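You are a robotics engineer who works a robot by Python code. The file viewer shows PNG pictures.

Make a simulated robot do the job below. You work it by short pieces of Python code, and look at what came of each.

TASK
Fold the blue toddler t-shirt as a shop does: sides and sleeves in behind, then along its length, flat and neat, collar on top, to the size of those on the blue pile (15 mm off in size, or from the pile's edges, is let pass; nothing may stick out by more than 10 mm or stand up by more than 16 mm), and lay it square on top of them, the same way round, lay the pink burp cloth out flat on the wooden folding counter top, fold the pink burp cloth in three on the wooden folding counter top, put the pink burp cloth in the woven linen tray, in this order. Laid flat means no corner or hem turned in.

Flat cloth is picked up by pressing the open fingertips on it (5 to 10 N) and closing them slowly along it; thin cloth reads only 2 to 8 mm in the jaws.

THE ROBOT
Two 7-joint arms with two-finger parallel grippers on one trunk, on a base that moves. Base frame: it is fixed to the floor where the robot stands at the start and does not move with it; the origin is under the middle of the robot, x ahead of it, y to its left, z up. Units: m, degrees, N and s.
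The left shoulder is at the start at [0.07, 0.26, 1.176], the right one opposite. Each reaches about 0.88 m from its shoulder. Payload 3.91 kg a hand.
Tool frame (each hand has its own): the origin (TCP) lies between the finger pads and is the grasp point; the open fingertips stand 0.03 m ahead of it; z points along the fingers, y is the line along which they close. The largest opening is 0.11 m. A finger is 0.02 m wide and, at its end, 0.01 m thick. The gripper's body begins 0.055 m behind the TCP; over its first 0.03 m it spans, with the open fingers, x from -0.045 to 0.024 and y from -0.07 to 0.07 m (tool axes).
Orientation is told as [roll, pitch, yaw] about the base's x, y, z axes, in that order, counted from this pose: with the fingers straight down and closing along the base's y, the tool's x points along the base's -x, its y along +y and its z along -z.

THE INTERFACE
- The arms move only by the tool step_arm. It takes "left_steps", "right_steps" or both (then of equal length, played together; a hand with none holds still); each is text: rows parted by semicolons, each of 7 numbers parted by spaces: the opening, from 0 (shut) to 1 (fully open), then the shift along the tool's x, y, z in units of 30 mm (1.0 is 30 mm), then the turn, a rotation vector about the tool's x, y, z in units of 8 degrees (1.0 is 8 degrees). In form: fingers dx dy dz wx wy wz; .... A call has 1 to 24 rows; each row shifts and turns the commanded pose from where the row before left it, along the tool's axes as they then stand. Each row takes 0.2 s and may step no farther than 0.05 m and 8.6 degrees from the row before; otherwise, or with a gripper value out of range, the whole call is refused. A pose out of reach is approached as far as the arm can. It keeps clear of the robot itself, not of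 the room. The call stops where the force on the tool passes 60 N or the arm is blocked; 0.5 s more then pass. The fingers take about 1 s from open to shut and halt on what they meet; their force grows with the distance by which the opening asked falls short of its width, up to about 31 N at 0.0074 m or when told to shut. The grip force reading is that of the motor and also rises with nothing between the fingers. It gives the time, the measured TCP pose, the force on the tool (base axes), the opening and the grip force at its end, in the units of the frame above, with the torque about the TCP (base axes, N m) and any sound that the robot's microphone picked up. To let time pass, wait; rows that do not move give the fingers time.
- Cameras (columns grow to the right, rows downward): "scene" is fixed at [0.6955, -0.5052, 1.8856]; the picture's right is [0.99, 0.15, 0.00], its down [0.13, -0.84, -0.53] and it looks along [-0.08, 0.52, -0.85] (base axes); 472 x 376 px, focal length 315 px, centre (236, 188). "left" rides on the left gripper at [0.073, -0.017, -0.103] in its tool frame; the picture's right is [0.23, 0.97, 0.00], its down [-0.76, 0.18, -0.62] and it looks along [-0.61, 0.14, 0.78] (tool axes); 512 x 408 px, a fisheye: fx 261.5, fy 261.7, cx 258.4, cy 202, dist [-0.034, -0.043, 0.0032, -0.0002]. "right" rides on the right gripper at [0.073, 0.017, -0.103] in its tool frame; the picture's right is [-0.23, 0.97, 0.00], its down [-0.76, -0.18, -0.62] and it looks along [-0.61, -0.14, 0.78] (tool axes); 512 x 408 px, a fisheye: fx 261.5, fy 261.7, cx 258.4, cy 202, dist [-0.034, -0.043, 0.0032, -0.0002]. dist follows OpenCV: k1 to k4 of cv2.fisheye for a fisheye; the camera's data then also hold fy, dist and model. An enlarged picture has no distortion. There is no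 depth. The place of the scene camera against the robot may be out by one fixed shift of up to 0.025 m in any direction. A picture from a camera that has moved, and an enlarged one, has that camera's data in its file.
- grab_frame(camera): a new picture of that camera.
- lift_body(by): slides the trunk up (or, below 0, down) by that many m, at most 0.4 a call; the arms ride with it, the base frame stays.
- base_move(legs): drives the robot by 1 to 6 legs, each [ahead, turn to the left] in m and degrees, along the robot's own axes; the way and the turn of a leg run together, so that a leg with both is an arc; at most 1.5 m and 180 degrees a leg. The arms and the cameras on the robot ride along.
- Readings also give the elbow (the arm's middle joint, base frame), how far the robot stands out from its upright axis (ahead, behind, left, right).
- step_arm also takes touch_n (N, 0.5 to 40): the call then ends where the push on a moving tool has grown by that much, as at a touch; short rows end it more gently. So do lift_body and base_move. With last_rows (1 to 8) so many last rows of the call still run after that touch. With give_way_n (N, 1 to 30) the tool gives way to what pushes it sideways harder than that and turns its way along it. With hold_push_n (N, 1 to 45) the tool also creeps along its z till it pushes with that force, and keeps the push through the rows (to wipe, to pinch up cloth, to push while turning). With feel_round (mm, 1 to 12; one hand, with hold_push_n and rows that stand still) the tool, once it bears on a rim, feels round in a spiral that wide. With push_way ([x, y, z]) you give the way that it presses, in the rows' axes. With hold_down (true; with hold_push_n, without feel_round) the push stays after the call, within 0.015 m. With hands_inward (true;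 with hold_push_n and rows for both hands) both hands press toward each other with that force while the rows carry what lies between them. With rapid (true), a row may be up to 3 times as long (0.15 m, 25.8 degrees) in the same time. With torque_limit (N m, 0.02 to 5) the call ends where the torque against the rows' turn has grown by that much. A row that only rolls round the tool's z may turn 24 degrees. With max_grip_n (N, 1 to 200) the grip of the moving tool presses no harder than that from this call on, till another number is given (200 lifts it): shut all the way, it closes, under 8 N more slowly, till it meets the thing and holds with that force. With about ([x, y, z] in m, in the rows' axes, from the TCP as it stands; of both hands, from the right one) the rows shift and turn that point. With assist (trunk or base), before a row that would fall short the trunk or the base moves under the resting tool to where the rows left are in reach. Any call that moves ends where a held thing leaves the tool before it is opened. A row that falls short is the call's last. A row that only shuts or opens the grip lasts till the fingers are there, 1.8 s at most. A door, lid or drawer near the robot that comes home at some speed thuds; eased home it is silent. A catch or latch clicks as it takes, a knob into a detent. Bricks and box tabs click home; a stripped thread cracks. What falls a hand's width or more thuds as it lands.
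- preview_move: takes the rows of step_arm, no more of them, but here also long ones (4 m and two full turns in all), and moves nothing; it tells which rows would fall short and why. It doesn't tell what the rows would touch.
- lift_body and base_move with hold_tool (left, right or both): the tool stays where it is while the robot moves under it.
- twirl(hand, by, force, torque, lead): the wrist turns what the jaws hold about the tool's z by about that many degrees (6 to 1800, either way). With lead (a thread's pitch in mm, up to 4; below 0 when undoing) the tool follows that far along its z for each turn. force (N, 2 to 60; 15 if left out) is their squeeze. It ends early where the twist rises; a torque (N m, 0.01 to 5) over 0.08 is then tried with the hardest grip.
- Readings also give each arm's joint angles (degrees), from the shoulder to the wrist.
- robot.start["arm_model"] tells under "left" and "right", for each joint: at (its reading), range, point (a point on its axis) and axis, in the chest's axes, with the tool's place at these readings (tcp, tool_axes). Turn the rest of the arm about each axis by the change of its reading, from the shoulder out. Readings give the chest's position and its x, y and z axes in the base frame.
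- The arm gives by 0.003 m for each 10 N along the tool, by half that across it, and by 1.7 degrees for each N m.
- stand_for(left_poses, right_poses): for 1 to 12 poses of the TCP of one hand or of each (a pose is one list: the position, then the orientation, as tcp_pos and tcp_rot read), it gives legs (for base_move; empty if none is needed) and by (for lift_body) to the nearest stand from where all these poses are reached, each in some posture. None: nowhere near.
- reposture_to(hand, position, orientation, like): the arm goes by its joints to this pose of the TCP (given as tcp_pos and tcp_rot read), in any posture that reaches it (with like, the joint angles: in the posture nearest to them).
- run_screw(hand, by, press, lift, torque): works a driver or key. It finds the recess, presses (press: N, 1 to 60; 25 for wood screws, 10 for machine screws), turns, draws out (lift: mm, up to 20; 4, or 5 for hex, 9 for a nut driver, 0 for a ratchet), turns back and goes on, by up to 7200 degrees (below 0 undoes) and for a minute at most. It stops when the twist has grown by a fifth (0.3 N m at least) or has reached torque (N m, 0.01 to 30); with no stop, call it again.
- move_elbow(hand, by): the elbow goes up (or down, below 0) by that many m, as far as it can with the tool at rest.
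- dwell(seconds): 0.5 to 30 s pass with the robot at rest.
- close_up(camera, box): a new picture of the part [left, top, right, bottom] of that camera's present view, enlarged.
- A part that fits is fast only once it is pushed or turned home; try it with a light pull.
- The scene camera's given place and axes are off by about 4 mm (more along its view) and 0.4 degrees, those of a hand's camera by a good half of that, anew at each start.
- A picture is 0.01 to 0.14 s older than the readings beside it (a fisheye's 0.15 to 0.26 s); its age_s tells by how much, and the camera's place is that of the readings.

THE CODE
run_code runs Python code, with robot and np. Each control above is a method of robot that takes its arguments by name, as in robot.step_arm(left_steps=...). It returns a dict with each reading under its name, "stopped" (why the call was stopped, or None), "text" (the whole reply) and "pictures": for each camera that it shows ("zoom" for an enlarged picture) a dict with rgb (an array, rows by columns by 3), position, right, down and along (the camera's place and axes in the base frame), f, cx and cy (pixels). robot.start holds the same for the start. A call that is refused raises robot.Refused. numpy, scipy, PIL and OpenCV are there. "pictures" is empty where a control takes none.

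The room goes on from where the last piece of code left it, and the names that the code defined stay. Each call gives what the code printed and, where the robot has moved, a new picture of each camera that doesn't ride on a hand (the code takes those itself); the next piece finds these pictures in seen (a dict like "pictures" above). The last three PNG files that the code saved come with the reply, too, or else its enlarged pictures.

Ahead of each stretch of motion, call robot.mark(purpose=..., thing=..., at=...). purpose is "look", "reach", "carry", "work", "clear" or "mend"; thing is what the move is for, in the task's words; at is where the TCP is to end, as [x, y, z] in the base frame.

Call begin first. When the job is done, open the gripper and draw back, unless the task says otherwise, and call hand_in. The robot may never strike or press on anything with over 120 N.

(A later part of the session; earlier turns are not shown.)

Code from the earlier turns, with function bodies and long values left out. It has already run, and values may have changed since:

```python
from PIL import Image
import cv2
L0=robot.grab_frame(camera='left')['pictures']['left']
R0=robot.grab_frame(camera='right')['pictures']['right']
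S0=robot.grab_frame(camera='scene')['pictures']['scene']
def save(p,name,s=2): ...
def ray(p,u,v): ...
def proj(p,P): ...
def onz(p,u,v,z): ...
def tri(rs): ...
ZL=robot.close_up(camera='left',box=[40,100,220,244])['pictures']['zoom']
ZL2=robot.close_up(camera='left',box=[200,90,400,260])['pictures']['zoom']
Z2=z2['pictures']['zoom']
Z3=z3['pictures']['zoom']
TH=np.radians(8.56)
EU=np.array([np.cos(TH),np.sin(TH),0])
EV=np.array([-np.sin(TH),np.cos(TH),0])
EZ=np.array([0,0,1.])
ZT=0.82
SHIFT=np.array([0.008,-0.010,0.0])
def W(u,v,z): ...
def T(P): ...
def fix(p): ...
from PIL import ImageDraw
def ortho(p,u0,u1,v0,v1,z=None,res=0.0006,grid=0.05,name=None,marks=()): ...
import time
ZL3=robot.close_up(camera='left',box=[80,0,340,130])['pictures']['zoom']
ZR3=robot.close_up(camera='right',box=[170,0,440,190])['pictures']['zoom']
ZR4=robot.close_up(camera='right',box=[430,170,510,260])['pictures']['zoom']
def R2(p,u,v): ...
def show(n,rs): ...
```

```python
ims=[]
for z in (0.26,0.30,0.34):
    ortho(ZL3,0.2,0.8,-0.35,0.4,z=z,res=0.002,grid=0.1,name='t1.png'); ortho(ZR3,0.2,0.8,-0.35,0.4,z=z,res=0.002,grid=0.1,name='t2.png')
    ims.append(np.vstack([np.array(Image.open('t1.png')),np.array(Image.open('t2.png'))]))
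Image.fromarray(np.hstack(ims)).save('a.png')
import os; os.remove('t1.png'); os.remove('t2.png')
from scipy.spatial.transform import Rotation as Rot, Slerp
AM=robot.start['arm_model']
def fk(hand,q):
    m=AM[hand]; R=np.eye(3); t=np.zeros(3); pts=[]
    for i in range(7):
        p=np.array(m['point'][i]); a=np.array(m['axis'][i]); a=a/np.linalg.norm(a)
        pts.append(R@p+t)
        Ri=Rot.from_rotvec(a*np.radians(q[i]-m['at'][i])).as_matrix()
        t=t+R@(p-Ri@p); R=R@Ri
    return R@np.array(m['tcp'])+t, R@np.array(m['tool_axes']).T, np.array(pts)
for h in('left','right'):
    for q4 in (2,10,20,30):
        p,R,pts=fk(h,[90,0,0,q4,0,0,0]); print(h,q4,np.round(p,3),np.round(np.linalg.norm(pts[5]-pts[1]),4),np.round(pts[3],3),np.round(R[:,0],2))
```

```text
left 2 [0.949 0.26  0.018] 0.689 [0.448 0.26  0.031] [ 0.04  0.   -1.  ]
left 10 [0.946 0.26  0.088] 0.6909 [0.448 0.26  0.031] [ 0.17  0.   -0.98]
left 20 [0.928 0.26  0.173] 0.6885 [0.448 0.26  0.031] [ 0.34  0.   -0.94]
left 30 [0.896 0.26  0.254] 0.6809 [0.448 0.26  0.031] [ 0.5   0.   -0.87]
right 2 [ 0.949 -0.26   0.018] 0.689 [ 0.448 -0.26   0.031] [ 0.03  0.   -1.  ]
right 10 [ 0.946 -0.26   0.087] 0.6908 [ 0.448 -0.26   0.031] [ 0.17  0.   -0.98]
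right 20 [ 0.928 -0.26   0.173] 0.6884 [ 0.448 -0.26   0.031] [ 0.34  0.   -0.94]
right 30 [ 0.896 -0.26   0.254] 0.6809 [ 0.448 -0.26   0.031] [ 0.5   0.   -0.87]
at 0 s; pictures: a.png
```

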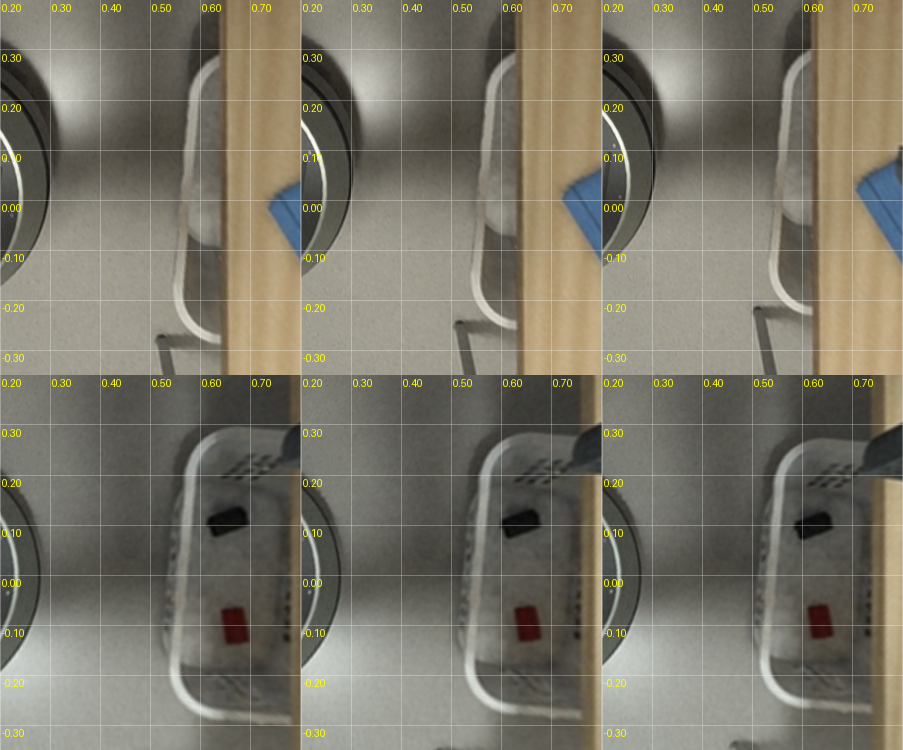

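```python
R0m=np.diag([-1.,1.,-1.])
def Rrpy(r): return Rot.from_euler('xyz',r,degrees=True).as_matrix()@R0m
def rpy(R): return Rot.from_matrix(R@R0m.T).as_euler('xyz',degrees=True)
def rot(ax,deg): ax=np.asarray(ax,float); return Rot.from_rotvec(ax/np.linalg.norm(ax)*np.radians(deg)).as_matrix()
def Ryaw(y): return rot(EZ,y+np.degrees(TH))@R0m   # yaw in the counter's axes
ST={'r':robot.start}
HANDS=('left','right')
def meas(h): r=ST['r']; return np.array(r[h+'_tcp_pos'],float),Rrpy(r[h+'_tcp_rot'])
OPEN={'left':0.11,'right':0.11}
CMD={h:meas(h) for h in HANDS}
def sync(h=None):
    for k in ([h] if h else HANDS): CMD[k]=meas(k)
def rows(h,path,start=None):
    p,R=start or CMD[h]; out=[]
    for (q,Q,o) in path:
        d=R.T@(q-p)/0.03; w=np.degrees(Rot.from_matrix(R.T@Q).as_rotvec())/8
        out.append('%.4f '%np.clip(o/0.11,0,1)+' '.join('%.4f'%x for x in list(d)+list(w))); p,R=q,Q
    return '; '.join(out)
def ease(n):
    t=np.arange(1,n+1)/n; return 0.35*t+0.65*(t*t*(3-2*t))
def line(a,b,n,o0,o1=None,e=True,bow=None):
    o1=o0 if o1 is None else o1
    w=Rot.from_matrix(b[1]@a[1].T).as_rotvec(); out=[]
    for s in (ease(n) if e else np.arange(1,n+1)/n):
        p=a[0]+(b[0]-a[0])*s
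        if bow is not None: p=p+np.asarray(bow)*4*s*(1-s)
        out.append((p,Rot.from_rotvec(w*s).as_matrix()@a[1],o0+(o1-o0)*s))
    return out
def nrows(a,b,v=0.035,w=6.2):
    return int(max(2,np.ceil(np.linalg.norm(a[0]-b[0])/v),np.ceil(np.degrees(np.linalg.norm(Rot.from_matrix(b[1]@a[1].T).as_rotvec()))/w)))
def report(r=None):
    r=r or ST['r']
    print('t',r['time'],'stopped',r['stopped'])
    for h in HANDS:
        p=T(r[h+'_tcp_pos']); e=(np.array(r[h+'_tcp_pos'])-CMD[h][0])
        print(h,'uvz',np.round(p,4),'rot',r[h+'_tcp_rot'],'err',np.round(T(e)*1000,1),'F',np.round(T(r[h+'_force']),1),'open',r[h+'_opening'],'grip',r[h+'_gripper_force'],'elbow',np.round(T(r[h+'_elbow']),2),'q',r[h+'_joint angles'])
def pad(L,R):
    if L and R:
        n=max(len(L),len(R)); L=L+[L[-1]]*(n-len(L)); R=R+[R[-1]]*(n-len(R))
    return L,R
def prev(L=None,R=None,starts=None):
    L,R=pad(L,R); kw={}
    if L: kw['left_steps']=rows('left',L)
    if R: kw['right_steps']=rows('right',R)
    r=robot.preview_move(**kw); print(r['text']); return r
LOG=[]
def go(L=None,R=None,quiet=False,**kw):
    L,R=pad(L,R); n=len(L or R)
    for i in range(0,n,24):
        k=dict(kw)
        if L: k['left_steps']=rows('left',L[i:i+24])
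        if R: k['right_steps']=rows('right',R[i:i+24])
        r=robot.step_arm(**k); ST['r']=r; LOG.append(r['text'])
        for h,P in(('left',L),('right',R)):
            if P: e=P[i:i+24][-1]; CMD[h]=(e[0],e[1]); OPEN[h]=e[2]
        if r['stopped']: print('STOPPED',r['stopped']); break
    if not quiet: report()
    return r
def cam(h): return robot.grab_frame(camera=h)['pictures'][h]
def zoom(c,box): return robot.close_up(camera=c,box=[int(x) for x in box])['pictures']['zoom']
gl=(np.array([0.325,0.107,1.0]),Rrpy([0,0,-58])); gr=(np.array([0.394,-0.145,1.0]),Rrpy([0,0,-90]))
n=max(nrows(CMD['left'],gl),nrows(CMD['right'],gr)); print(n)
PL=line(CMD['left'],gl,n,0.11,0.034); PR=line(CMD['right'],gr,n,0.11,0.034)
prev(PL,PR);
```

```text
15
left hand would fall short: row 10, 11, 12, 13, 14, 15 (row 10: joint 2, 4 at its end (1 is at the shoulder); short by 0.024 m and 3.0 degrees; the last pose is in reach with the trunk moved by -0.15 m; with assist the robot looks for a place from which the rows are in reach)
at 0 s; pictures: scene
```

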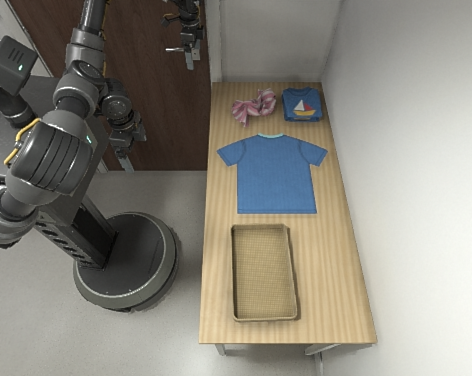

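```python
from scipy.optimize import least_squares
def ik(h,p,R,q0,w=0.002):
    lo,hi=np.array(AM[h]['range']).T
    def f(q):
        a,A,_=fk(h,q)
        return np.r_[(a-p)*100,Rot.from_matrix(A@R.T).as_rotvec()*20,w*(q-q0)]
    s=least_squares(f,np.clip(q0,lo+.1,hi-.1),bounds=(lo,hi))
    a,A,pts=fk(h,s.x)
    return s.x,np.linalg.norm(a-p),np.degrees(np.linalg.norm(Rot.from_matrix(A@R.T).as_rotvec())),pts
def family(h,p,R,N=25,seed=0):
    lo,hi=np.array(AM[h]['range']).T; rng=np.random.default_rng(seed); out=[]
    for _ in range(N):
        q,e,a,pts=ik(h,p,R,rng.uniform(lo,hi),w=0.0003)
        if e<0.001 and a<0.5: out.append((np.min(np.minimum(q-lo,hi-q)),q,pts[3]))
    out.sort(key=lambda x:-x[0]); return out
for zc in (1.176,):
  for h,p,y in (('left',[0.325,0.107,1.0],-58),('left',[0.325,0.107,0.85],-58),('left',[0.72,0.107,0.85],-122),('right',[0.394,-0.145,1.0],-90),('right',[0.394,-0.145,0.85],-90),('right',[0.394,-0.145,0.85],90)):
    print(h,p,y)
    for m,q,e in family(h,np.array(p)-[0,0,zc],Rrpy([0,0,y]))[:5]: print('  ',round(m),np.round(q),np.round(e,2))
```

```text
left [0.325, 0.107, 1.0] -58
   3 [ 148.   -6. -142.  141.  -15.   10.  155.] [0.29 0.2  0.31]
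   2 [ 120.   13. -103.  142.  -63.   14.  161.] [0.4  0.31 0.18]
   2 [ 118.   13. -101.  142.  -66.   14.  161.] [0.4  0.32 0.17]
   0 [ 151.  -10. -147.  141.   -8.   10.  154.] [0.27 0.18 0.31]
left [0.325, 0.107, 0.85] -58
   9 [  96.    8. -114.  135.  -70.  -12.  156.] [0.45 0.29 0.03]
   4 [  89.   11. -105.  136.  -80.  -11.  156.] [ 0.45  0.3  -0.01]
   0 [ 118.  -11. -147.  135.  -24.  -13.  154.] [0.41 0.17 0.15]
   0 [  86.   11. -101.  136.  -84.  -11.  156.] [ 0.45  0.3  -0.03]
left [0.72, 0.107, 0.85] -122
   11 [  65.  -12.   -5.   29.   -3.  -95. -106.] [ 0.42  0.18 -0.13]
   11 [  65.  -12.   -5.   29.   -2.  -95. -107.] [ 0.42  0.18 -0.13]
   8 [ 74.  -9.  -6.  10. -30. -84. -82.] [ 0.44  0.2  -0.07]
   3 [  76.  -16.    1.    5.   29.  -80. -135.] [ 0.43  0.16 -0.06]
   0 [  77.  -16.    2.    2.   27.  -79. -133.] [ 0.43  0.16 -0.05]
right [0.394, -0.145, 1.0] -90
   3 [109.  23. -94. 131. -81.  15. -71.] [ 0.41 -0.38  0.12]
   0 [107.  23. -91. 131. -84.  15. -71.] [ 0.41 -0.38  0.1 ]
   0 [107.  23. -91. 131. -84.  15. -71.] [ 0.41 -0.38  0.1 ]
right [0.394, -0.145, 0.85] -90
   1 [  87.   22. -100.  125.  -83.   -9.  -77.] [ 0.43 -0.37 -0.02]
   0 [ 86.  22. -98. 125. -84.  -9. -77.] [ 0.43 -0.37 -0.03]
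   0 [ 86.  22. -98. 125. -84.  -9. -77.] [ 0.43 -0.37 -0.03]
   0 [ 86.  22. -98. 125. -84.  -9. -77.] [ 0.43 -0.37 -0.03]
   0 [ 86.  22. -98. 125. -84.  -9. -77.] [ 0.43 -0.37 -0.03]
right [0.394, -0.145, 0.85] 90
   10 [  93.   20. -109.  125.  -74.   -8.  103.] [ 0.43 -0.36  0.01]
   0 [ 86.  22. -98. 125. -84.  -9. 103.] [ 0.43 -0.37 -0.03]
   0 [ 116.    2. -147.  126.  -30.   -5.  107.] [ 0.42 -0.26  0.14]
   0 [ 86.  22. -98. 125. -84.  -9. 103.] [ 0.43 -0.37 -0.03]
at 0 s; pictures: none, as the robot has not moved
```

```python
for h in HANDS:
    p,R,pts=fk(h,[0]*7); print(h,np.round(pts,3).tolist(),np.round(p,3),np.round(R,2).tolist())
    m=AM[h]; Rm=np.eye(3); ax=[]
    for i in range(7):
        a=np.array(m['axis'][i]); a/=np.linalg.norm(a); ax.append(Rm@a); Rm=Rm@Rot.from_rotvec(a*np.radians(0-m['at'][i])).as_matrix()
    print(np.round(ax,2).tolist())
```

```text
left [[0.07, 0.188, 0.0], [0.07, 0.26, 0.0], [0.07, 0.26, -0.113], [0.101, 0.26, -0.378], [0.07, 0.26, -0.61], [0.07, 0.26, -0.688], [0.07, 0.26, -0.743]] [ 0.07   0.26  -0.878] [[-1.0, 0.0, 0.0], [0.0, 1.0, 0.0], [-0.0, 0.0, -1.0]]
[[0.0, -1.0, -0.0], [1.0, -0.0, 0.0], [-0.0, -0.0, 1.0], [-0.0, -1.0, -0.0], [1.0, -0.0, 0.0], [-0.0, -1.0, -0.0], [-0.0, -0.0, 1.0]]
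right [[0.07, -0.188, 0.0], [0.07, -0.26, -0.0], [0.07, -0.26, -0.114], [0.101, -0.26, -0.378], [0.07, -0.26, -0.61], [0.07, -0.26, -0.688], [0.07, -0.26, -0.743]] [ 0.07  -0.26  -0.878] [[-1.0, 0.0, 0.0], [0.0, 1.0, 0.0], [-0.0, 0.0, -1.0]]
[[0.0, -1.0, -0.0], [-1.0, 0.0, -0.0], [0.0, 0.0, -1.0], [0.0, -1.0, -0.0], [-1.0, -0.0, -0.0], [0.0, -1.0, -0.0], [0.0, 0.0, -1.0]]
at 0 s; pictures: none, as the robot has not moved
```

```python
def rod(a,t):
    K=np.array([[0,-a[2],a[1]],[a[2],0,-a[0]],[-a[1],a[0],0]]); return np.eye(3)+np.sin(t)*K+(1-np.cos(t))*K@K
MD={h:(np.array(AM[h]['point']),np.array([np.array(a)/np.linalg.norm(a) for a in AM[h]['axis']]),np.array(AM[h]['at']),np.array(AM[h]['tcp']),np.array(AM[h]['tool_axes']).T,np.array(AM[h]['range'])) for h in HANDS}
def fkj(h,q):
    P,A,at,tcp,TA,_=MD[h]; R=np.eye(3); t=np.zeros(3); pts=np.zeros((7,3)); ax=np.zeros((7,3))
    for i in range(7):
        pts[i]=R@P[i]+t; ax[i]=R@A[i]
        Ri=rod(A[i],np.radians(q[i]-at[i])); t=t+R@(P[i]-Ri@P[i]); R=R@Ri
    p=R@tcp+t
    return p,R@TA,pts,np.vstack([np.cross(ax,p-pts).T,ax.T*0.25])
def ik2(h,p,R,q0,it=60,center=0.0):
    lo,hi=MD[h][5].T; q=np.array(q0,float)
    for _ in range(it):
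        a,A,pts,J=fkj(h,q); e=np.r_[p-a,0.25*cv2.Rodrigues(R@A.T)[0].ravel()]
        if np.linalg.norm(e)<2e-4 and not center: break
        free=np.ones(7)
        for _2 in range(3):
            Jf=J*free; Ji=Jf.T@np.linalg.inv(Jf@Jf.T+1e-4*np.eye(6)); dq=np.degrees(Ji@e)
            if center:
                g=(1/np.maximum(q-lo,1)**2-1/np.maximum(hi-q,1)**2)*2000*center; dq=dq+np.clip((np.eye(7)-Ji@Jf)@(g*free),-4,4)
            bad=((q<=lo+1e-6)&(dq<0))|((q>=hi-1e-6)&(dq>0))
            if not bad.any(): break
            free[bad]=0
        m=np.abs(dq).max()
        if m>20: dq*=20/m
        q=np.clip(q+dq,lo,hi)
    a,A,pts,J=fkj(h,q); e=np.r_[p-a,0.25*cv2.Rodrigues(R@A.T)[0].ravel()]
    return q,np.linalg.norm(e),pts
def family(h,p,R,N=80,seed=0):
    lo,hi=MD[h][5].T; rng=np.random.default_rng(seed); out=[]
    for _ in range(N):
        q,e,pts=ik2(h,p,R,rng.uniform(lo,hi),it=40)
        if e<0.001:
            q,e,pts=ik2(h,p,R,q,it=25,center=0.3)
            if e<0.002 and not any(np.abs(q-o[1]).max()<20 for o in out): out.append((np.min(np.minimum(q-lo,hi-q)),q,pts[3]))
    out.sort(key=lambda x:-x[0]); return out
t0=time.time()
for zc in (1.0,1.176,1.30,1.42):
  print('== chest',zc)
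  for h,p,y in (('left',[0.325,0.107,0.85],-58),('left',[0.72,0.107,0.85],-122),('right',[0.394,-0.145,0.85],-90)):
    print(h,p,y)
    for m,q,e in family(h,np.array(p)-[0,0,zc],Rrpy([0,0,y]))[:4]: print('  ',round(m),np.round(q),np.round(e+[0,0,zc],2))
print(time.time()-t0)
```

```text
== chest 1.0
left [0.325, 0.107, 0.85] -58
   4 [ 141.    7. -124.  140.  -37.   17.  158.] [0.32 0.28 1.28]
left [0.72, 0.107, 0.85] -122
   10 [  87.  -10.   10.   14.  -46. -105.  -68.] [0.44 0.2  1.01]
   7 [  85.  -16.  -13.   17.   46. -107. -149.] [0.43 0.15 1.  ]
right [0.394, -0.145, 0.85] -90
   13 [ 126.   21. -112.  131.  -62.   20.  -71.] [ 0.37 -0.37  1.21]
== chest 1.176
left [0.325, 0.107, 0.85] -58
   9 [ 104.    4. -125.  135.  -55.  -12.  155.] [0.44 0.26 1.25]
left [0.72, 0.107, 0.85] -122
   13 [ 68. -10.  -3.  23. -23. -91. -88.] [0.43 0.19 1.07]
   10 [  65.  -13.   -7.   28.   12.  -94. -119.] [0.42 0.17 1.05]
right [0.394, -0.145, 0.85] -90
   18 [ 100.   17. -120.  126.  -62.   -7.  -76.] [ 0.44 -0.35  1.23]
== chest 1.3
left [0.325, 0.107, 0.85] -58
   22 [  81.    7. -125.  120.  -62.  -25.  141.] [0.44 0.28 1.22]
left [0.72, 0.107, 0.85] -122
right [0.394, -0.145, 0.85] -90
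   21 [  80.   18. -119.  111.  -63.  -20.  -89.] [ 0.43 -0.35  1.22]
== chest 1.42
left [0.325, 0.107, 0.85] -58
   19 [ -6.   4. -31. 102.   2. -96. -28.] [0.06 0.27 1.04]
   19 [  55.   15. -110.   98.  -65.  -37.  113.] [0.37 0.33 1.2 ]
   19 [ -7.  -1. -20. 102. -28. -96. -10.] [0.05 0.25 1.04]
   19 [ -2.   7. -44. 101.  35. -96. -48.] [0.08 0.28 1.04]
left [0.72, 0.107, 0.85] -122
right [0.394, -0.145, 0.85] -90
   26 [  66.   16. -121.   91.  -52.  -24. -106.] [ 0.4  -0.34  1.25]
   20 [  0.  -1. -18.  95.  -5. -95. 113.] [ 0.1  -0.25  1.04]
   19 [  2.   2. -29.  94.  28. -96.  91.] [ 0.11 -0.26  1.04]
   19 [  54.   21. -100.   89.  -65.  -33. -116.] [ 0.36 -0.36  1.2 ]
7.061272859573364
at 0 s; pictures: none, as the robot has not moved
```

```python
def track(h,poses,q0,zc,base=None,verbose=True):
    q=np.array(q0,float); out=[]; lo,hi=MD[h][5].T
    for (p,R) in poses:
        q,e,pts=ik2(h,np.array(p)-[0,0,zc],R,q,it=30,center=0.3)
        q,e,pts=ik2(h,np.array(p)-[0,0,zc],R,q,it=30)
        out.append((q,e,pts[3]+[0,0,zc],np.min(np.minimum(q-lo,hi-q))))
    return out
def tiltx(R,d): return R@rot([1,0,0],d)
def keys_to_poses(keys,n=5):
    ps=[keys[0]]
    for a,b in zip(keys[:-1],keys[1:]): ps+= [(p,R) for p,R,o in line(a,b,n,0)]
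    return ps
A=np.array
# tool x toward +y (yaw -90): a turn about +y by +d tips the fingers back toward the robot
KL=[(A([.325,.107,1.0]),Rrpy([0,0,-58])),(A([.325,.107,.85]),Rrpy([0,0,-58])),(A([.55,.115,.85]),tiltx(Rrpy([0,0,-122]),40)),(A([.724,.107,.85]),Rrpy([0,0,-122])),(A([.724,.107,.85]),Rrpy([0,0,-122])@rot([0,1,0],15)),(A([.5,.115,.85]),tiltx(Rrpy([0,0,-58]),-40))]
KR=[(A([.394,-.145,1.0]),Rrpy([0,0,-90])),(A([.394,-.145,.85]),Rrpy([0,0,-90])),(A([.49,-.145,.845]),tiltx(Rrpy([0,0,-90]),55)),(A([.657,-.145,.85]),Rrpy([0,0,-90])),(A([.56,-.145,.845]),tiltx(Rrpy([0,0,-90]),-55))]
print(np.round(KL[2][1][:,2],2),np.round(KL[4][1][:,2],2))
for zc in (1.1,1.176,1.25):
    print('==',zc)
    for h,K,q0 in(('left',KL,[120,10,-125,135,-50,0,155]),('right',KR,[110,17,-120,126,-60,0,-76])):
        o=track(h,keys_to_poses(K),q0,zc)
        for q,e,el,m in o[::5]: print(h,np.round(q),round(e,4),np.round(el,2),round(m))
```

```text
[-0.55  0.34 -0.77] [ 0.14  0.22 -0.97]
== 1.1
left [ 142.   14. -113.  138.  -46.   27.  157.] 0.0002 [0.31 0.32 1.39] 6
left [ 122.    2. -126.  140.  -44.   -2.  158.] 0.0 [0.4  0.25 1.28] 4
left [ 104.  -16. -147.   56.  -84.   62.   16.] 0.0399 [0.43 0.14 1.16] 0
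left [  92.  -16. -147.   12.  -70.   59.    8.] 0.0348 [0.43 0.14 1.09] 0
left [  92.  -20. -147.   12.  -76.   43.    7.] 0.0261 [0.42 0.11 1.08] 0
left [ 81. -23. -32.   2. -84. -98.  61.] 0.1829 [0.41 0.1  1.07] 0
right [ 134.   21. -113.  129.  -60.   29.  -73.] 0.0 [ 0.34 -0.37  1.35] 15
right [ 114.   17. -120.  130.  -59.    4.  -72.] 0.0 [ 0.41 -0.35  1.23] 14
right [ 101.   -6. -147.   62.  -84.   84. -142.] 0.0386 [ 0.44 -0.2   1.15] 0
right [ 104.    3. -128.   57.  -65.   32. -123.] 0.0 [ 0.44 -0.25  1.17] 19
right [ 107.    4. -135.  122.  -72.  -56.  -55.] 0.0001 [ 0.44 -0.27  1.19] 12
== 1.176
left [ 138.    5. -126.  141.  -36.   11.  158.] 0.0 [0.34 0.27 1.44] 3
left [ 102.    5. -123.  135.  -58.  -12.  155.] 0.0001 [0.44 0.27 1.24] 9
left [  94.  -16. -147.   47.  -84.   56.   15.] 0.0405 [0.43 0.14 1.17] 0
left [  95.   -9. -147.   38.  -43.   48.   36.] 0.0394 [0.44 0.19 1.18] 0
left [  94.  -14. -147.   38.  -55.   34.   32.] 0.0317 [0.43 0.15 1.18] 0
left [ 104.  -14. -136.  111.  -76.  -21.  158.] 0.0001 [0.43 0.15 1.24] 8
right [ 124.   19. -116.  131.  -59.   16.  -71.] 0.0 [ 0.38 -0.36  1.37] 13
right [ 102.   17. -122.  126.  -61.   -7.  -76.] 0.0 [ 0.44 -0.34  1.23] 18
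right [  91.   -8. -147.   53.  -84.   80. -143.] 0.0449 [ 0.44 -0.19  1.16] 0
right [  95.    2. -126.   52.  -63.   26. -126.] 0.0 [ 0.45 -0.25  1.19] 21
right [  92.    9. -130.  114.  -72.  -66.  -67.] 0.0002 [ 0.45 -0.3   1.17] 12
== 1.25
left [ 121.    3. -126.  140.  -45.   -2.  158.] 0.0 [0.4  0.25 1.43] 4
left [  89.    6. -124.  127.  -63.  -21.  148.] 0.0 [0.45 0.28 1.22] 17
left [  83.  -19. -147.   36.  -84.   60.   10.] 0.0799 [0.42 0.12 1.18] 0
left [  81.  -13. -147.   18.  -48.   49.   26.] 0.045 [0.43 0.16 1.17] 0
left [  80.  -17. -147.   18.  -58.   33.   22.] 0.0354 [0.42 0.13 1.17] 0
left [  90.  -12. -137.  101.  -79.  -30.  154.] 0.0 [0.43 0.16 1.23] 5
right [ 113.   18. -119.  130.  -60.    4.  -72.] 0.0 [ 0.41 -0.35  1.38] 14
right [  90.   17. -122.  118.  -61.  -15.  -82.] 0.0 [ 0.44 -0.34  1.23] 23
right [  82.   -9. -147.   43.  -84.   77. -145.] 0.0568 [ 0.43 -0.19  1.17] 0
right [  85.   -1. -126.   40.  -61.   23. -131.] 0.0001 [ 0.45 -0.23  1.2 ] 21
right [  77.   22. -124.  107.  -27.  -75. -123.] 0.0 [ 0.42 -0.38  1.15] 23
at 0 s; pictures: none, as the robot has not moved
```

```python
zc=1.376
gl=(A([.345,.107,.97]),rot([0,1,0],-20)@Rrpy([0,0,-58])); gr=(A([.394,-.145,.97]),rot([0,1,0],-15)@Rrpy([0,0,90]))
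print(gl[1][:,2])
QL=ik2('left',gl[0]-[0,0,zc],gl[1],[0,5,-30,105,0,-95,-28],center=.3); QR=ik2('right',gr[0]-[0,0,zc],gr[1],[0,5,-20,105,0,-95,-67],center=.3)
print(np.round(QL[0]),QL[1],np.round(QR[0]),QR[1])
for h,q1 in(('left',QL[0]),('right',QR[0])):
    q0=A(robot.start[h+'_joint angles'])
    for s in np.linspace(0,1,9):
        p,R,pts,_=fkj(h,q0+(q1-q0)*s); print(h,round(s,2),'tcp',np.round(T(p+[0,0,zc]),2),'elbow',np.round(T(pts[3]+[0,0,zc]),3),'wrist',np.round(T(pts[5]+[0,0,zc]),2))
KL=[gl,(A([.325,.107,.85]),Rrpy([0,0,-58])),(A([.45,.11,.95]),tiltx(Rrpy([0,0,-90]),10)),(A([.55,.115,.85]),tiltx(Rrpy([0,0,-122]),30))]
KR=[gr,(A([.394,-.145,.85]),Rrpy([0,0,90])),(A([.49,-.145,.845]),tiltx(Rrpy([0,0,90]),-35))]
for zc in (1.33,1.376,1.42):
    print('==',zc)
    for h,K,q0 in(('left',KL,QL[0]),('right',KR,QR[0])):
        o=track(h,keys_to_poses(K),q0,zc)
        for q,e,el,m in o[::5]: print(h,np.round(q),round(e,4),np.round(el,2),round(m))
ZD=zoom('left',[400,10,511,180]); ZD2=zoom('scene',[150,20,230,90]); save(ZD,'a.png');save(ZD2,'b.png')
```

```text
[ 0.34202014  0.         -0.93969262]
[   7.   17.  -51.  131.    1. -110.   -6.] 0.0002842712396989074 [   4.    8.  -31.  126.    3. -112.  -61.] 0.0007040622945930103
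left 0.0 tcp [0.46 0.44 1.36] elbow [0.214 0.503 1.635] wrist [0.46 0.44 1.55]
left 0.12 tcp [0.49 0.48 1.27] elbow [0.207 0.565 1.557] wrist [0.45 0.49 1.45]
left 0.25 tcp [0.51 0.48 1.17] elbow [0.2   0.604 1.466] wrist [0.44 0.5  1.35]
left 0.38 tcp [0.52 0.45 1.09] elbow [0.194 0.616 1.368] wrist [0.42 0.47 1.25]
left 0.5 tcp [0.52 0.39 1.03] elbow [0.19  0.602 1.27 ] wrist [0.4  0.42 1.17]
left 0.62 tcp [0.51 0.32 0.98] elbow [0.188 0.561 1.179] wrist [0.38 0.33 1.12]
left 0.75 tcp [0.48 0.23 0.95] elbow [0.188 0.498 1.103] wrist [0.36 0.24 1.1 ]
left 0.88 tcp [0.43 0.14 0.95] elbow [0.187 0.416 1.046] wrist [0.33 0.15 1.11]
left 1.0 tcp [0.36 0.05 0.97] elbow [0.186 0.323 1.012] wrist [0.29 0.06 1.15]
right 0.0 tcp [ 0.32 -0.02  1.36] elbow [ 0.295 -0.277  1.648] wrist [ 0.32 -0.02  1.55]
right 0.12 tcp [0.32 0.06 1.34] elbow [ 0.358 -0.294  1.565] wrist [ 0.33 -0.02  1.51]
right 0.25 tcp [0.33 0.12 1.35] elbow [ 0.397 -0.307  1.468] wrist [ 0.34 -0.02  1.47]
right 0.38 tcp [0.37 0.15 1.38] elbow [ 0.407 -0.317  1.363] wrist [ 0.35 -0.04  1.44]
right 0.5 tcp [0.44 0.12 1.4 ] elbow [ 0.387 -0.323  1.259] wrist [ 0.37 -0.06  1.4 ]
right 0.62 tcp [0.51 0.05 1.35] elbow [ 0.34  -0.325  1.164] wrist [ 0.37 -0.08  1.35]
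right 0.75 tcp [ 0.54 -0.04  1.24] elbow [ 0.268 -0.324  1.086] wrist [ 0.37 -0.12  1.29]
right 0.88 tcp [ 0.5  -0.14  1.09] elbow [ 0.178 -0.32   1.03 ] wrist [ 0.36 -0.16  1.22]
right 1.0 tcp [ 0.37 -0.2   0.97] elbow [ 0.075 -0.314  1.002] wrist [ 0.32 -0.19  1.15]
== 1.33
left [  70.   13. -136.  138.   84. -115.   -1.] 0.0028 [0.41 0.32 1.18] 0
left [  -4.    3.  -32.  117.    2. -112.  -28.] 0.0 [0.07 0.26 0.95] 3
left [   8.   -8.  -14.  106.   -6. -115.  -69.] 0.0838 [0.15 0.2  0.96] 0
left [  46.  -12.  -11.   34.  -22. -111.  -83.] 0.0 [0.36 0.18 1.09] 4
right [   4.    6.  -27.  131.    0. -115.  -62.] 0.0206 [ 0.12 -0.29  0.95] 0
right [   2.    0.  -21.  110.    2. -112.  -71.] 0.0 [ 0.11 -0.25  0.95] 3
right [  55.   -4.   16.    4.  -77. -107.   -9.] 0.0 [ 0.4  -0.24  1.14] 2
== 1.376
left [   8.   18.  -52.  131.    3. -110.   -6.] 0.0 [0.14 0.35 1.01] 5
left [  -3.    6.  -38.  110.   13. -104.  -33.] 0.0 [0.07 0.28 1.  ] 11
left [  12.   -4.  -23.  100.   11. -115.  -77.] 0.05 [0.17 0.22 1.01] 0
left [  54.  -16.  -17.    6.    0.  -91. -101.] 0.0039 [0.38 0.15 1.19] 4
right [   4.    8.  -31.  126.    4. -112.  -61.] 0.0 [ 0.12 -0.3   1.  ] 3
right [   2.    2.  -25.  103.   11. -104.  -76.] 0.0 [ 0.11 -0.26  1.  ] 11
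right [  34.   -9.   -5.   46.    4. -115.  -83.] 0.0 [ 0.3  -0.2   1.08] 0
== 1.42
left [   6.   20.  -54.  125.    1. -102.   -3.] 0.0 [0.13 0.36 1.06] 13
left [ -5.   5. -35. 102.  11. -96. -34.] 0.0 [0.06 0.27 1.04] 19
left [  14.   -5.  -23.   93.   12. -115.  -78.] 0.0157 [0.19 0.22 1.06] 0
left [  53.  -16.  -18.    2.    0.  -85. -101.] 0.0288 [0.38 0.15 1.23] 0
right [   2.   11.  -33.  120.    6. -104.  -61.] 0.0 [ 0.11 -0.31  1.05] 11
right [  1.   1. -23.  95.  11. -95. -78.] 0.0 [ 0.1  -0.25  1.04] 20
right [  40.   -9.   -3.   25.    1. -101.  -81.] 0.0 [ 0.33 -0.2   1.15] 14
at 0 s; pictures: a.png, b.png
```

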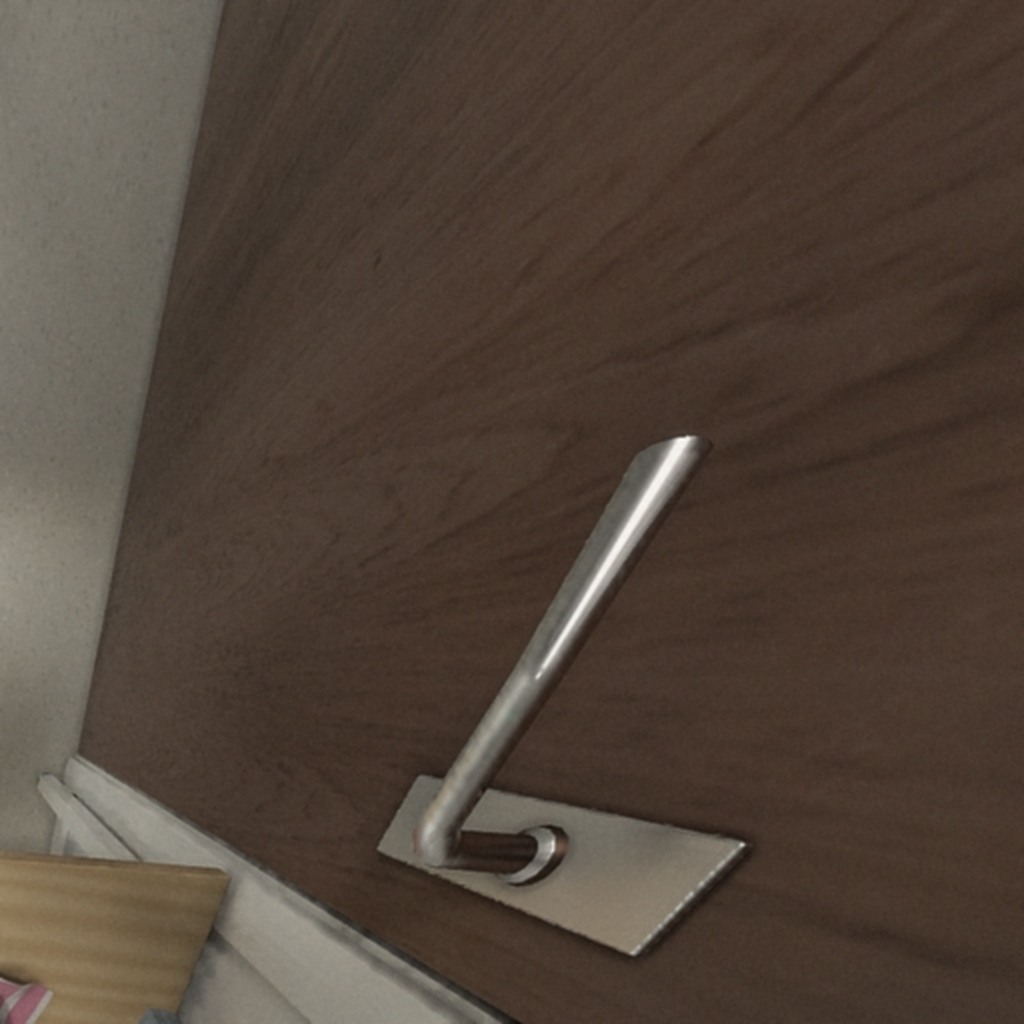

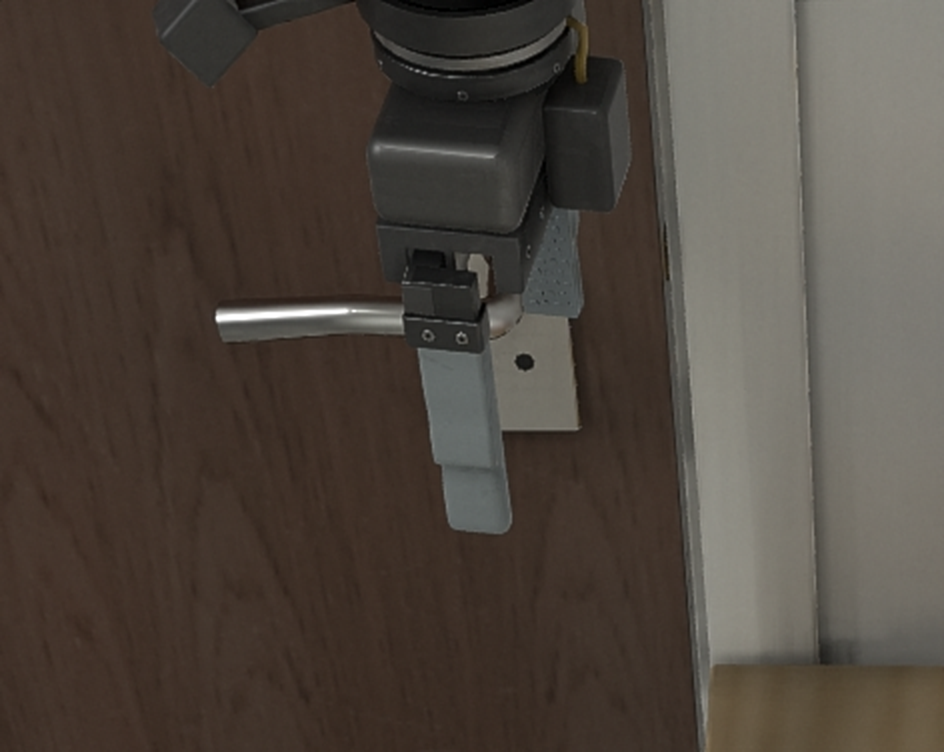

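```python
def feas(h,p,R,q0):
    q,e,pts=ik2(h,p,R,q0,it=40); return e<0.0015
QUP=[100,10,-125,100,-55,10,90]; QDN=[20,0,-15,80,0,-95,-70]
t0=time.time()
for y in (0.11,0.26):
 for nm,q0 in (('up',QUP),('down',QDN)):
  for dz in (-0.15,-0.25,-0.35,-0.45,-0.55):
    s=''
    for x in (0.25,0.3,0.35,0.4,0.45,0.5,0.55,0.6,0.65,0.7,0.75):
        ok=[t for t in range(-50,61,10) if feas('left',A([x,y,dz]),rot([0,1,0],-t)@Rrpy([0,0,-90]),q0)]
        s+=' %.2f:%s'%(x,('[%d,%d]'%(min(ok),max(ok)) if ok else '-'))
    print(y,nm,dz,s)
print(time.time()-t0)
```

```text
0.11 up -0.15  0.25:[-50,-20] 0.30:[-50,0] 0.35:[-50,10] 0.40:[-50,30] 0.45:[-50,40] 0.50:[-30,60] 0.55:[-20,60] 0.60:[-10,60] 0.65:[0,60] 0.70:[10,60] 0.75:[20,60]
0.11 up -0.25  0.25:[-50,-20] 0.30:[-50,0] 0.35:[-50,10] 0.40:[-50,30] 0.45:[-50,40] 0.50:[-40,50] 0.55:[-30,60] 0.60:[-20,60] 0.65:[-10,60] 0.70:[10,60] 0.75:[20,60]
0.11 up -0.35  0.25:[-50,0] 0.30:[-50,10] 0.35:[-50,30] 0.40:[-50,30] 0.45:[-50,40] 0.50:[-40,50] 0.55:[-30,60] 0.60:[-20,60] 0.65:[0,60] 0.70:[10,60] 0.75:[20,60]
0.11 up -0.45  0.25:[-50,10] 0.30:[-50,20] 0.35:[-50,30] 0.40:[-50,30] 0.45:[-40,40] 0.50:[-30,60] 0.55:[-20,60] 0.60:[-10,60] 0.65:[0,60] 0.70:[10,60] 0.75:[30,60]
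0.11 up -0.55  0.25:[-50,20] 0.30:[-50,50] 0.35:[-50,50] 0.40:[-40,60] 0.45:[-30,60] 0.50:[-20,50] 0.55:[-10,60] 0.60:[0,60] 0.65:[10,60] 0.70:[30,60] 0.75:-
0.11 down -0.15  0.25:- 0.30:- 0.35:- 0.40:- 0.45:- 0.50:[60,60] 0.55:[50,60] 0.60:[50,60] 0.65:[40,60] 0.70:[-10,60] 0.75:[10,60]
0.11 down -0.25  0.25:- 0.30:- 0.35:- 0.40:- 0.45:[50,60] 0.50:[40,60] 0.55:[40,60] 0.60:[30,60] 0.65:[-20,60] 0.70:[-10,60] 0.75:[10,60]
0.11 down -0.35  0.25:- 0.30:- 0.35:[30,50] 0.40:[30,60] 0.45:[30,60] 0.50:[20,60] 0.55:[20,60] 0.60:[-30,60] 0.65:[-20,60] 0.70:[0,60] 0.75:[10,60]
0.11 down -0.45  0.25:[10,40] 0.30:[10,50] 0.35:[10,60] 0.40:[10,50] 0.45:[0,60] 0.50:[-50,60] 0.55:[-40,60] 0.60:[-20,60] 0.65:[-10,60] 0.70:[10,60] 0.75:[20,60]
0.11 down -0.55  0.25:[-20,60] 0.30:[-10,60] 0.35:[-20,60] 0.40:[-50,60] 0.45:[-40,60] 0.50:[-30,60] 0.55:[-20,60] 0.60:[-10,60] 0.65:[10,60] 0.70:[30,60] 0.75:-
0.26 up -0.15  0.25:[-50,-40] 0.30:[-50,-20] 0.35:[-50,0] 0.40:[-50,10] 0.45:[-40,30] 0.50:[-30,50] 0.55:[-20,60] 0.60:[-10,60] 0.65:[0,60] 0.70:[0,60] 0.75:[10,60]
0.26 up -0.25  0.25:[-50,-30] 0.30:[-50,-20] 0.35:[-50,0] 0.40:[-50,10] 0.45:[-50,30] 0.50:[-40,60] 0.55:[-30,60] 0.60:[-20,60] 0.65:[-10,60] 0.70:[0,60] 0.75:[10,60]
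0.26 up -0.35  0.25:[-50,-20] 0.30:[-50,-10] 0.35:[-50,10] 0.40:[-50,60] 0.45:[-50,60] 0.50:[-40,60] 0.55:[-30,60] 0.60:[-20,60] 0.65:[-10,60] 0.70:[0,60] 0.75:[10,60]
0.26 up -0.45  0.25:[-50,40] 0.30:[-50,50] 0.35:[-50,50] 0.40:[-50,60] 0.45:[-40,60] 0.50:[-30,50] 0.55:[-20,60] 0.60:[-10,60] 0.65:[0,60] 0.70:[10,60] 0.75:[20,60]
0.26 up -0.55  0.25:[-50,50] 0.30:[-50,50] 0.35:[-50,60] 0.40:[-40,60] 0.45:[-30,50] 0.50:[-20,60] 0.55:[-10,60] 0.60:[0,60] 0.65:[10,60] 0.70:[20,60] 0.75:[40,60]
0.26 down -0.15  0.25:- 0.30:- 0.35:- 0.40:- 0.45:- 0.50:[50,50] 0.55:[50,60] 0.60:[50,60] 0.65:[40,60] 0.70:[-10,60] 0.75:[0,60]
0.26 down -0.25  0.25:- 0.30:- 0.35:- 0.40:- 0.45:[40,40] 0.50:[40,60] 0.55:[40,60] 0.60:[30,60] 0.65:[20,60] 0.70:[-10,60] 0.75:[0,60]
0.26 down -0.35  0.25:- 0.30:- 0.35:[60,60] 0.40:[20,60] 0.45:[30,60] 0.50:[20,60] 0.55:[20,60] 0.60:[-40,60] 0.65:[-20,60] 0.70:[-10,60] 0.75:[10,60]
0.26 down -0.45  0.25:[0,60] 0.30:[10,60] 0.35:[10,60] 0.40:[10,60] 0.45:[10,60] 0.50:[0,60] 0.55:[-40,60] 0.60:[-30,60] 0.65:[-10,60] 0.70:[0,60] 0.75:[20,60]
0.26 down -0.55  0.25:[-10,60] 0.30:[-10,60] 0.35:[-10,60] 0.40:[-50,60] 0.45:[-50,60] 0.50:[-40,60] 0.55:[-30,60] 0.60:[-10,60] 0.65:[0,60] 0.70:[20,60] 0.75:[40,60]
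10.948318243026733
at 0 s; pictures: none, as the robot has not moved
```

```python
show('plate',[R2(ZD,378,851),R2(ZD2,581,430)]); show('lever end',[R2(ZD,690,440),R2(ZD2,216,322)]);show('table corner',[R2(ZD,228,876),R2(ZD2,712,665)])
zc=1.276
gl=(A([.325,.107,.98]),Rrpy([0,0,-58])); gr=(A([.394,-.145,.98]),Rrpy([0,0,-90]))
QL=ik2('left',gl[0]-[0,0,zc],gl[1],QUP,center=.3); print(np.round(QL[0]),QL[1])
for h,q1 in(('left',QL[0]),):
    q0=A(robot.start[h+'_joint angles'])
    for s in np.linspace(0,1,11):
        p,R,pts,_=fkj(h,q0+(q1-q0)*s); print(h,round(s,2),'tcp',np.round(T(p+[0,0,zc]),2),'elbow',np.round(T(pts[3]+[0,0,zc]),3),'wrist',np.round(T(pts[5]+[0,0,zc]),2))
```

```text
plate [0.4474 0.6992 0.935 ] [0.0005 0.0005]
lever end [0.3093 0.6482 1.0235] [0.0009 0.0009]
table corner [0.4991 0.6751 0.8262] [0.0013 0.0013]
[ 109.    4. -122.  138.  -55.   -8.  157.] 0.00014171791477984868
left 0.0 tcp [0.46 0.44 1.26] elbow [0.214 0.503 1.535] wrist [0.46 0.44 1.45]
left 0.1 tcp [0.43 0.48 1.2 ] elbow [0.175 0.566 1.47 ] wrist [0.42 0.51 1.38]
left 0.2 tcp [0.42 0.47 1.12] elbow [0.162 0.605 1.388] wrist [0.41 0.53 1.3 ]
left 0.3 tcp [0.42 0.41 1.06] elbow [0.181 0.618 1.304] wrist [0.41 0.5  1.22]
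left 0.4 tcp [0.42 0.32 1.01] elbow [0.227 0.605 1.233] wrist [0.43 0.44 1.16]
left 0.5 tcp [0.42 0.22 1.  ] elbow [0.292 0.567 1.188] wrist [0.45 0.34 1.14]
left 0.6 tcp [0.4  0.13 1.  ] elbow [0.363 0.509 1.176] wrist [0.45 0.25 1.14]
left 0.7 tcp [0.37 0.06 1.  ] elbow [0.426 0.438 1.197] wrist [0.43 0.16 1.15]
left 0.8 tcp [0.34 0.03 1.  ] elbow [0.469 0.358 1.246] wrist [0.39 0.1  1.16]
left 0.9 tcp [0.32 0.03 0.99] elbow [0.485 0.276 1.312] wrist [0.36 0.07 1.17]
left 1.0 tcp [0.34 0.06 0.98] elbow [0.469 0.195 1.383] wrist [0.34 0.06 1.17]
at 0 s; pictures: none, as the robot has not moved
```

```python
robot.mark(purpose='reach',thing='blue toddler t-shirt',at=[0.325,0.107,0.98])
r=robot.lift_body(by=0.10); ST['r']=r; sync(); report()
r=robot.reposture_to(hand='left',position=list(gl[0]),orientation=[0,0,-58],like=[float(x) for x in QL[0]]); ST['r']=r; sync(); report()
n=nrows(CMD['right'],gr)
PR=line(CMD['right'],gr,n,0.11,0.034)
PL=line(CMD['left'],gl,n,0.11,0.034)
prev(PL,PR);
```

```text
t 1.8 stopped None
left uvz [0.458  0.4387 1.2567] rot [0.0, 0.0, 0.0] err [0. 0. 0.] F [-0.2  0.1  0.4] open 0.11 grip 0.0 elbow [0.21 0.5  1.53] q [-8.1, 133.4, 12.9, 109.7, -74.2, 40.4, 123.9]
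right uvz [ 0.3169 -0.0237  1.2619] rot [-0.1, 0.0, -0.1] err [0. 0. 0.] F [ 0.   0.2 -0.2] open 0.11 grip 0.1 elbow [ 0.3  -0.28  1.55] q [135.5, 0.0, -85.7, 114.8, -70.2, 42.0, -145.6]
Traceback (most recent call last):
  File "code17", line 4, in <module>
    r=robot.reposture_to(hand='left',position=list(gl[0]),orientation=[0,0,-58],like=[float(x) for x in QL[0]]); ST['r']=r; sync(); report()
Refused: it found no way there; nothing moved
at 2 s; pictures: scene
```

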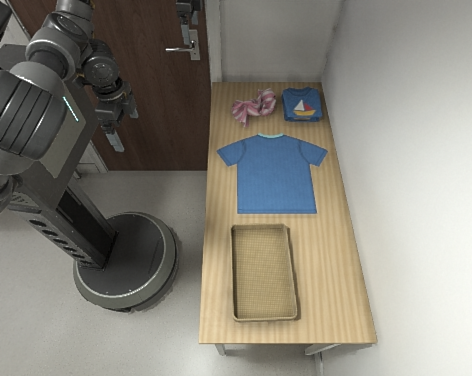

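```python
robot.mark(purpose='reach',thing='blue toddler t-shirt',at=[0.394,-0.145,0.98])
n=nrows(CMD['right'],gr)
PR=line(CMD['right'],gr,n,0.11,0.034)
prev(None,PR)
go(None,PR)
robot.mark(purpose='reach',thing='blue toddler t-shirt',at=[0.325,0.107,0.98])
try:
    r=robot.reposture_to(hand='left',position=[float(x) for x in gl[0]],orientation=[0,0,-58],like=[float(x) for x in QL[0]]); ST['r']=r; sync('left'); report()
except robot.Refused as e: print(e)
```

```text
every row is in reach
t 5.5 stopped None
left uvz [0.4573 0.438  1.2574] rot [0.0, 0.0, 0.0] err [-0.7 -0.7  0.7] F [-0.1 -0.2  0. ] open 0.11 grip 0.3 elbow [0.21 0.5  1.54] q [-8.1, 133.4, 13.0, 109.8, -74.2, 40.4, 124.0]
right uvz [ 0.3673 -0.2018  0.9805] rot [0.2, 0.3, -90.1] err [-0.8  0.2  0.5] F [ 0.   0.  -0.1] open 0.033 grip 0.0 elbow [ 0.37 -0.42  1.33] q [100.7, 19.7, -112.5, 128.4, -68.7, -3.7, -73.9]
t 10.4 stopped None
left uvz [0.3374 0.0578 0.9797] rot [0.0, 0.1, -57.8] err [0. 0. 0.] F [-0.2  0.1  0. ] open 0.11 grip 0.0 elbow [0.47 0.19 1.38] q [108.9, 4.2, -122.7, 137.7, -54.9, -8.3, 157.4]
right uvz [ 0.3671 -0.202   0.98  ] rot [0.2, 0.3, -90.0] err [-0.9  0.   0. ] F [ 0.2 -0.1  0.1] open 0.033 grip 0.0 elbow [ 0.37 -0.42  1.33] q [101.0, 19.6, -112.9, 128.4, -68.3, -3.8, -73.9]
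at 10 s; pictures: scene
```

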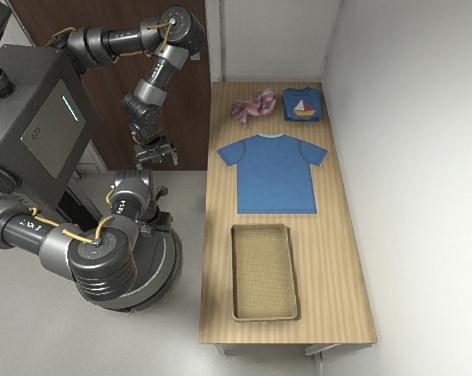

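```python
tgt=W(0.25,0.10,0); b=np.degrees(np.arctan2(tgt[1],tgt[0])); d=float(np.hypot(tgt[0],tgt[1]))
robot.mark(purpose='reach',thing='blue toddler t-shirt',at=[float(x) for x in W(0.575,0.207,0.98)])
r=robot.base_move(legs=[[0,float(b)],[d,0],[0,float(8.56-b)]]); ST['r']=r; sync(); report(); print(r['text'])
print(T(list(r['robot x, y, heading'][:2])+[0]))
Lc=cam('left');Rc=cam('right'); save(Lc,'a.png'); save(Rc,'b.png')
```

```text
t 15.4 stopped None
left uvz [0.568  0.2122 0.9798] rot [-0.1, 0.1, -48.9] err [0. 0. 0.] F [-0.1  0.1  0. ] open 0.11 grip 0.2 elbow [0.68 0.37 1.38] q [108.8, 4.3, -122.6, 137.6, -54.9, -8.3, 156.9]
right uvz [ 0.6399 -0.0386  0.9795] rot [-0.1, 0.1, -80.7] err [0. 0. 0.] F [-0.1  0.1  0. ] open 0.033 grip 0.0 elbow [ 0.68 -0.25  1.33] q [100.9, 19.4, -112.9, 128.0, -68.4, -3.3, -74.1]
time: 15.4
left_tcp_pos: [0.5301, 0.2944, 0.9798]
left_tcp_rot: [-0.1, 0.1, -48.9]
left_force: [-0.1, 0.1, 0.0]
left_moment: [-0.02, -0.02, 0.0]
left_opening: 0.11
left_gripper_force: 0.2
left_joint angles: [108.8, 4.3, -122.6, 137.6, -54.9, -8.3, 156.9]
left_elbow: [0.613, 0.466, 1.383]
right_tcp_pos: [0.6385, 0.0571, 0.9795]
right_tcp_rot: [-0.1, 0.1, -80.7]
right_force: [-0.1, 0.1, 0.0]
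right_moment: [-0.02, -0.02, 0.0]
right_opening: 0.033
right_gripper_force: 0.0
right_joint angles: [100.9, 19.4, -112.9, 128.0, -68.4, -3.3, -74.1]
right_elbow: [0.711, -0.147, 1.334]
trunk travel left (down, up): [-0.786, 0.154]
robot x, y, heading: [0.2258, 0.1346, 9.2]
stands out: [0.51, 0.28, 0.35, 0.43]
chest position: [0.227, 0.1361, 1.2763]
chest axes: [[0.9867, 0.1623, -0.0003], [-0.1623, 0.9867, 0.0006], [0.0004, -0.0006, 1.0]]
[0.24331925 0.09949142 0.        ]
at 15 s; pictures: scene, a.png, b.png
```

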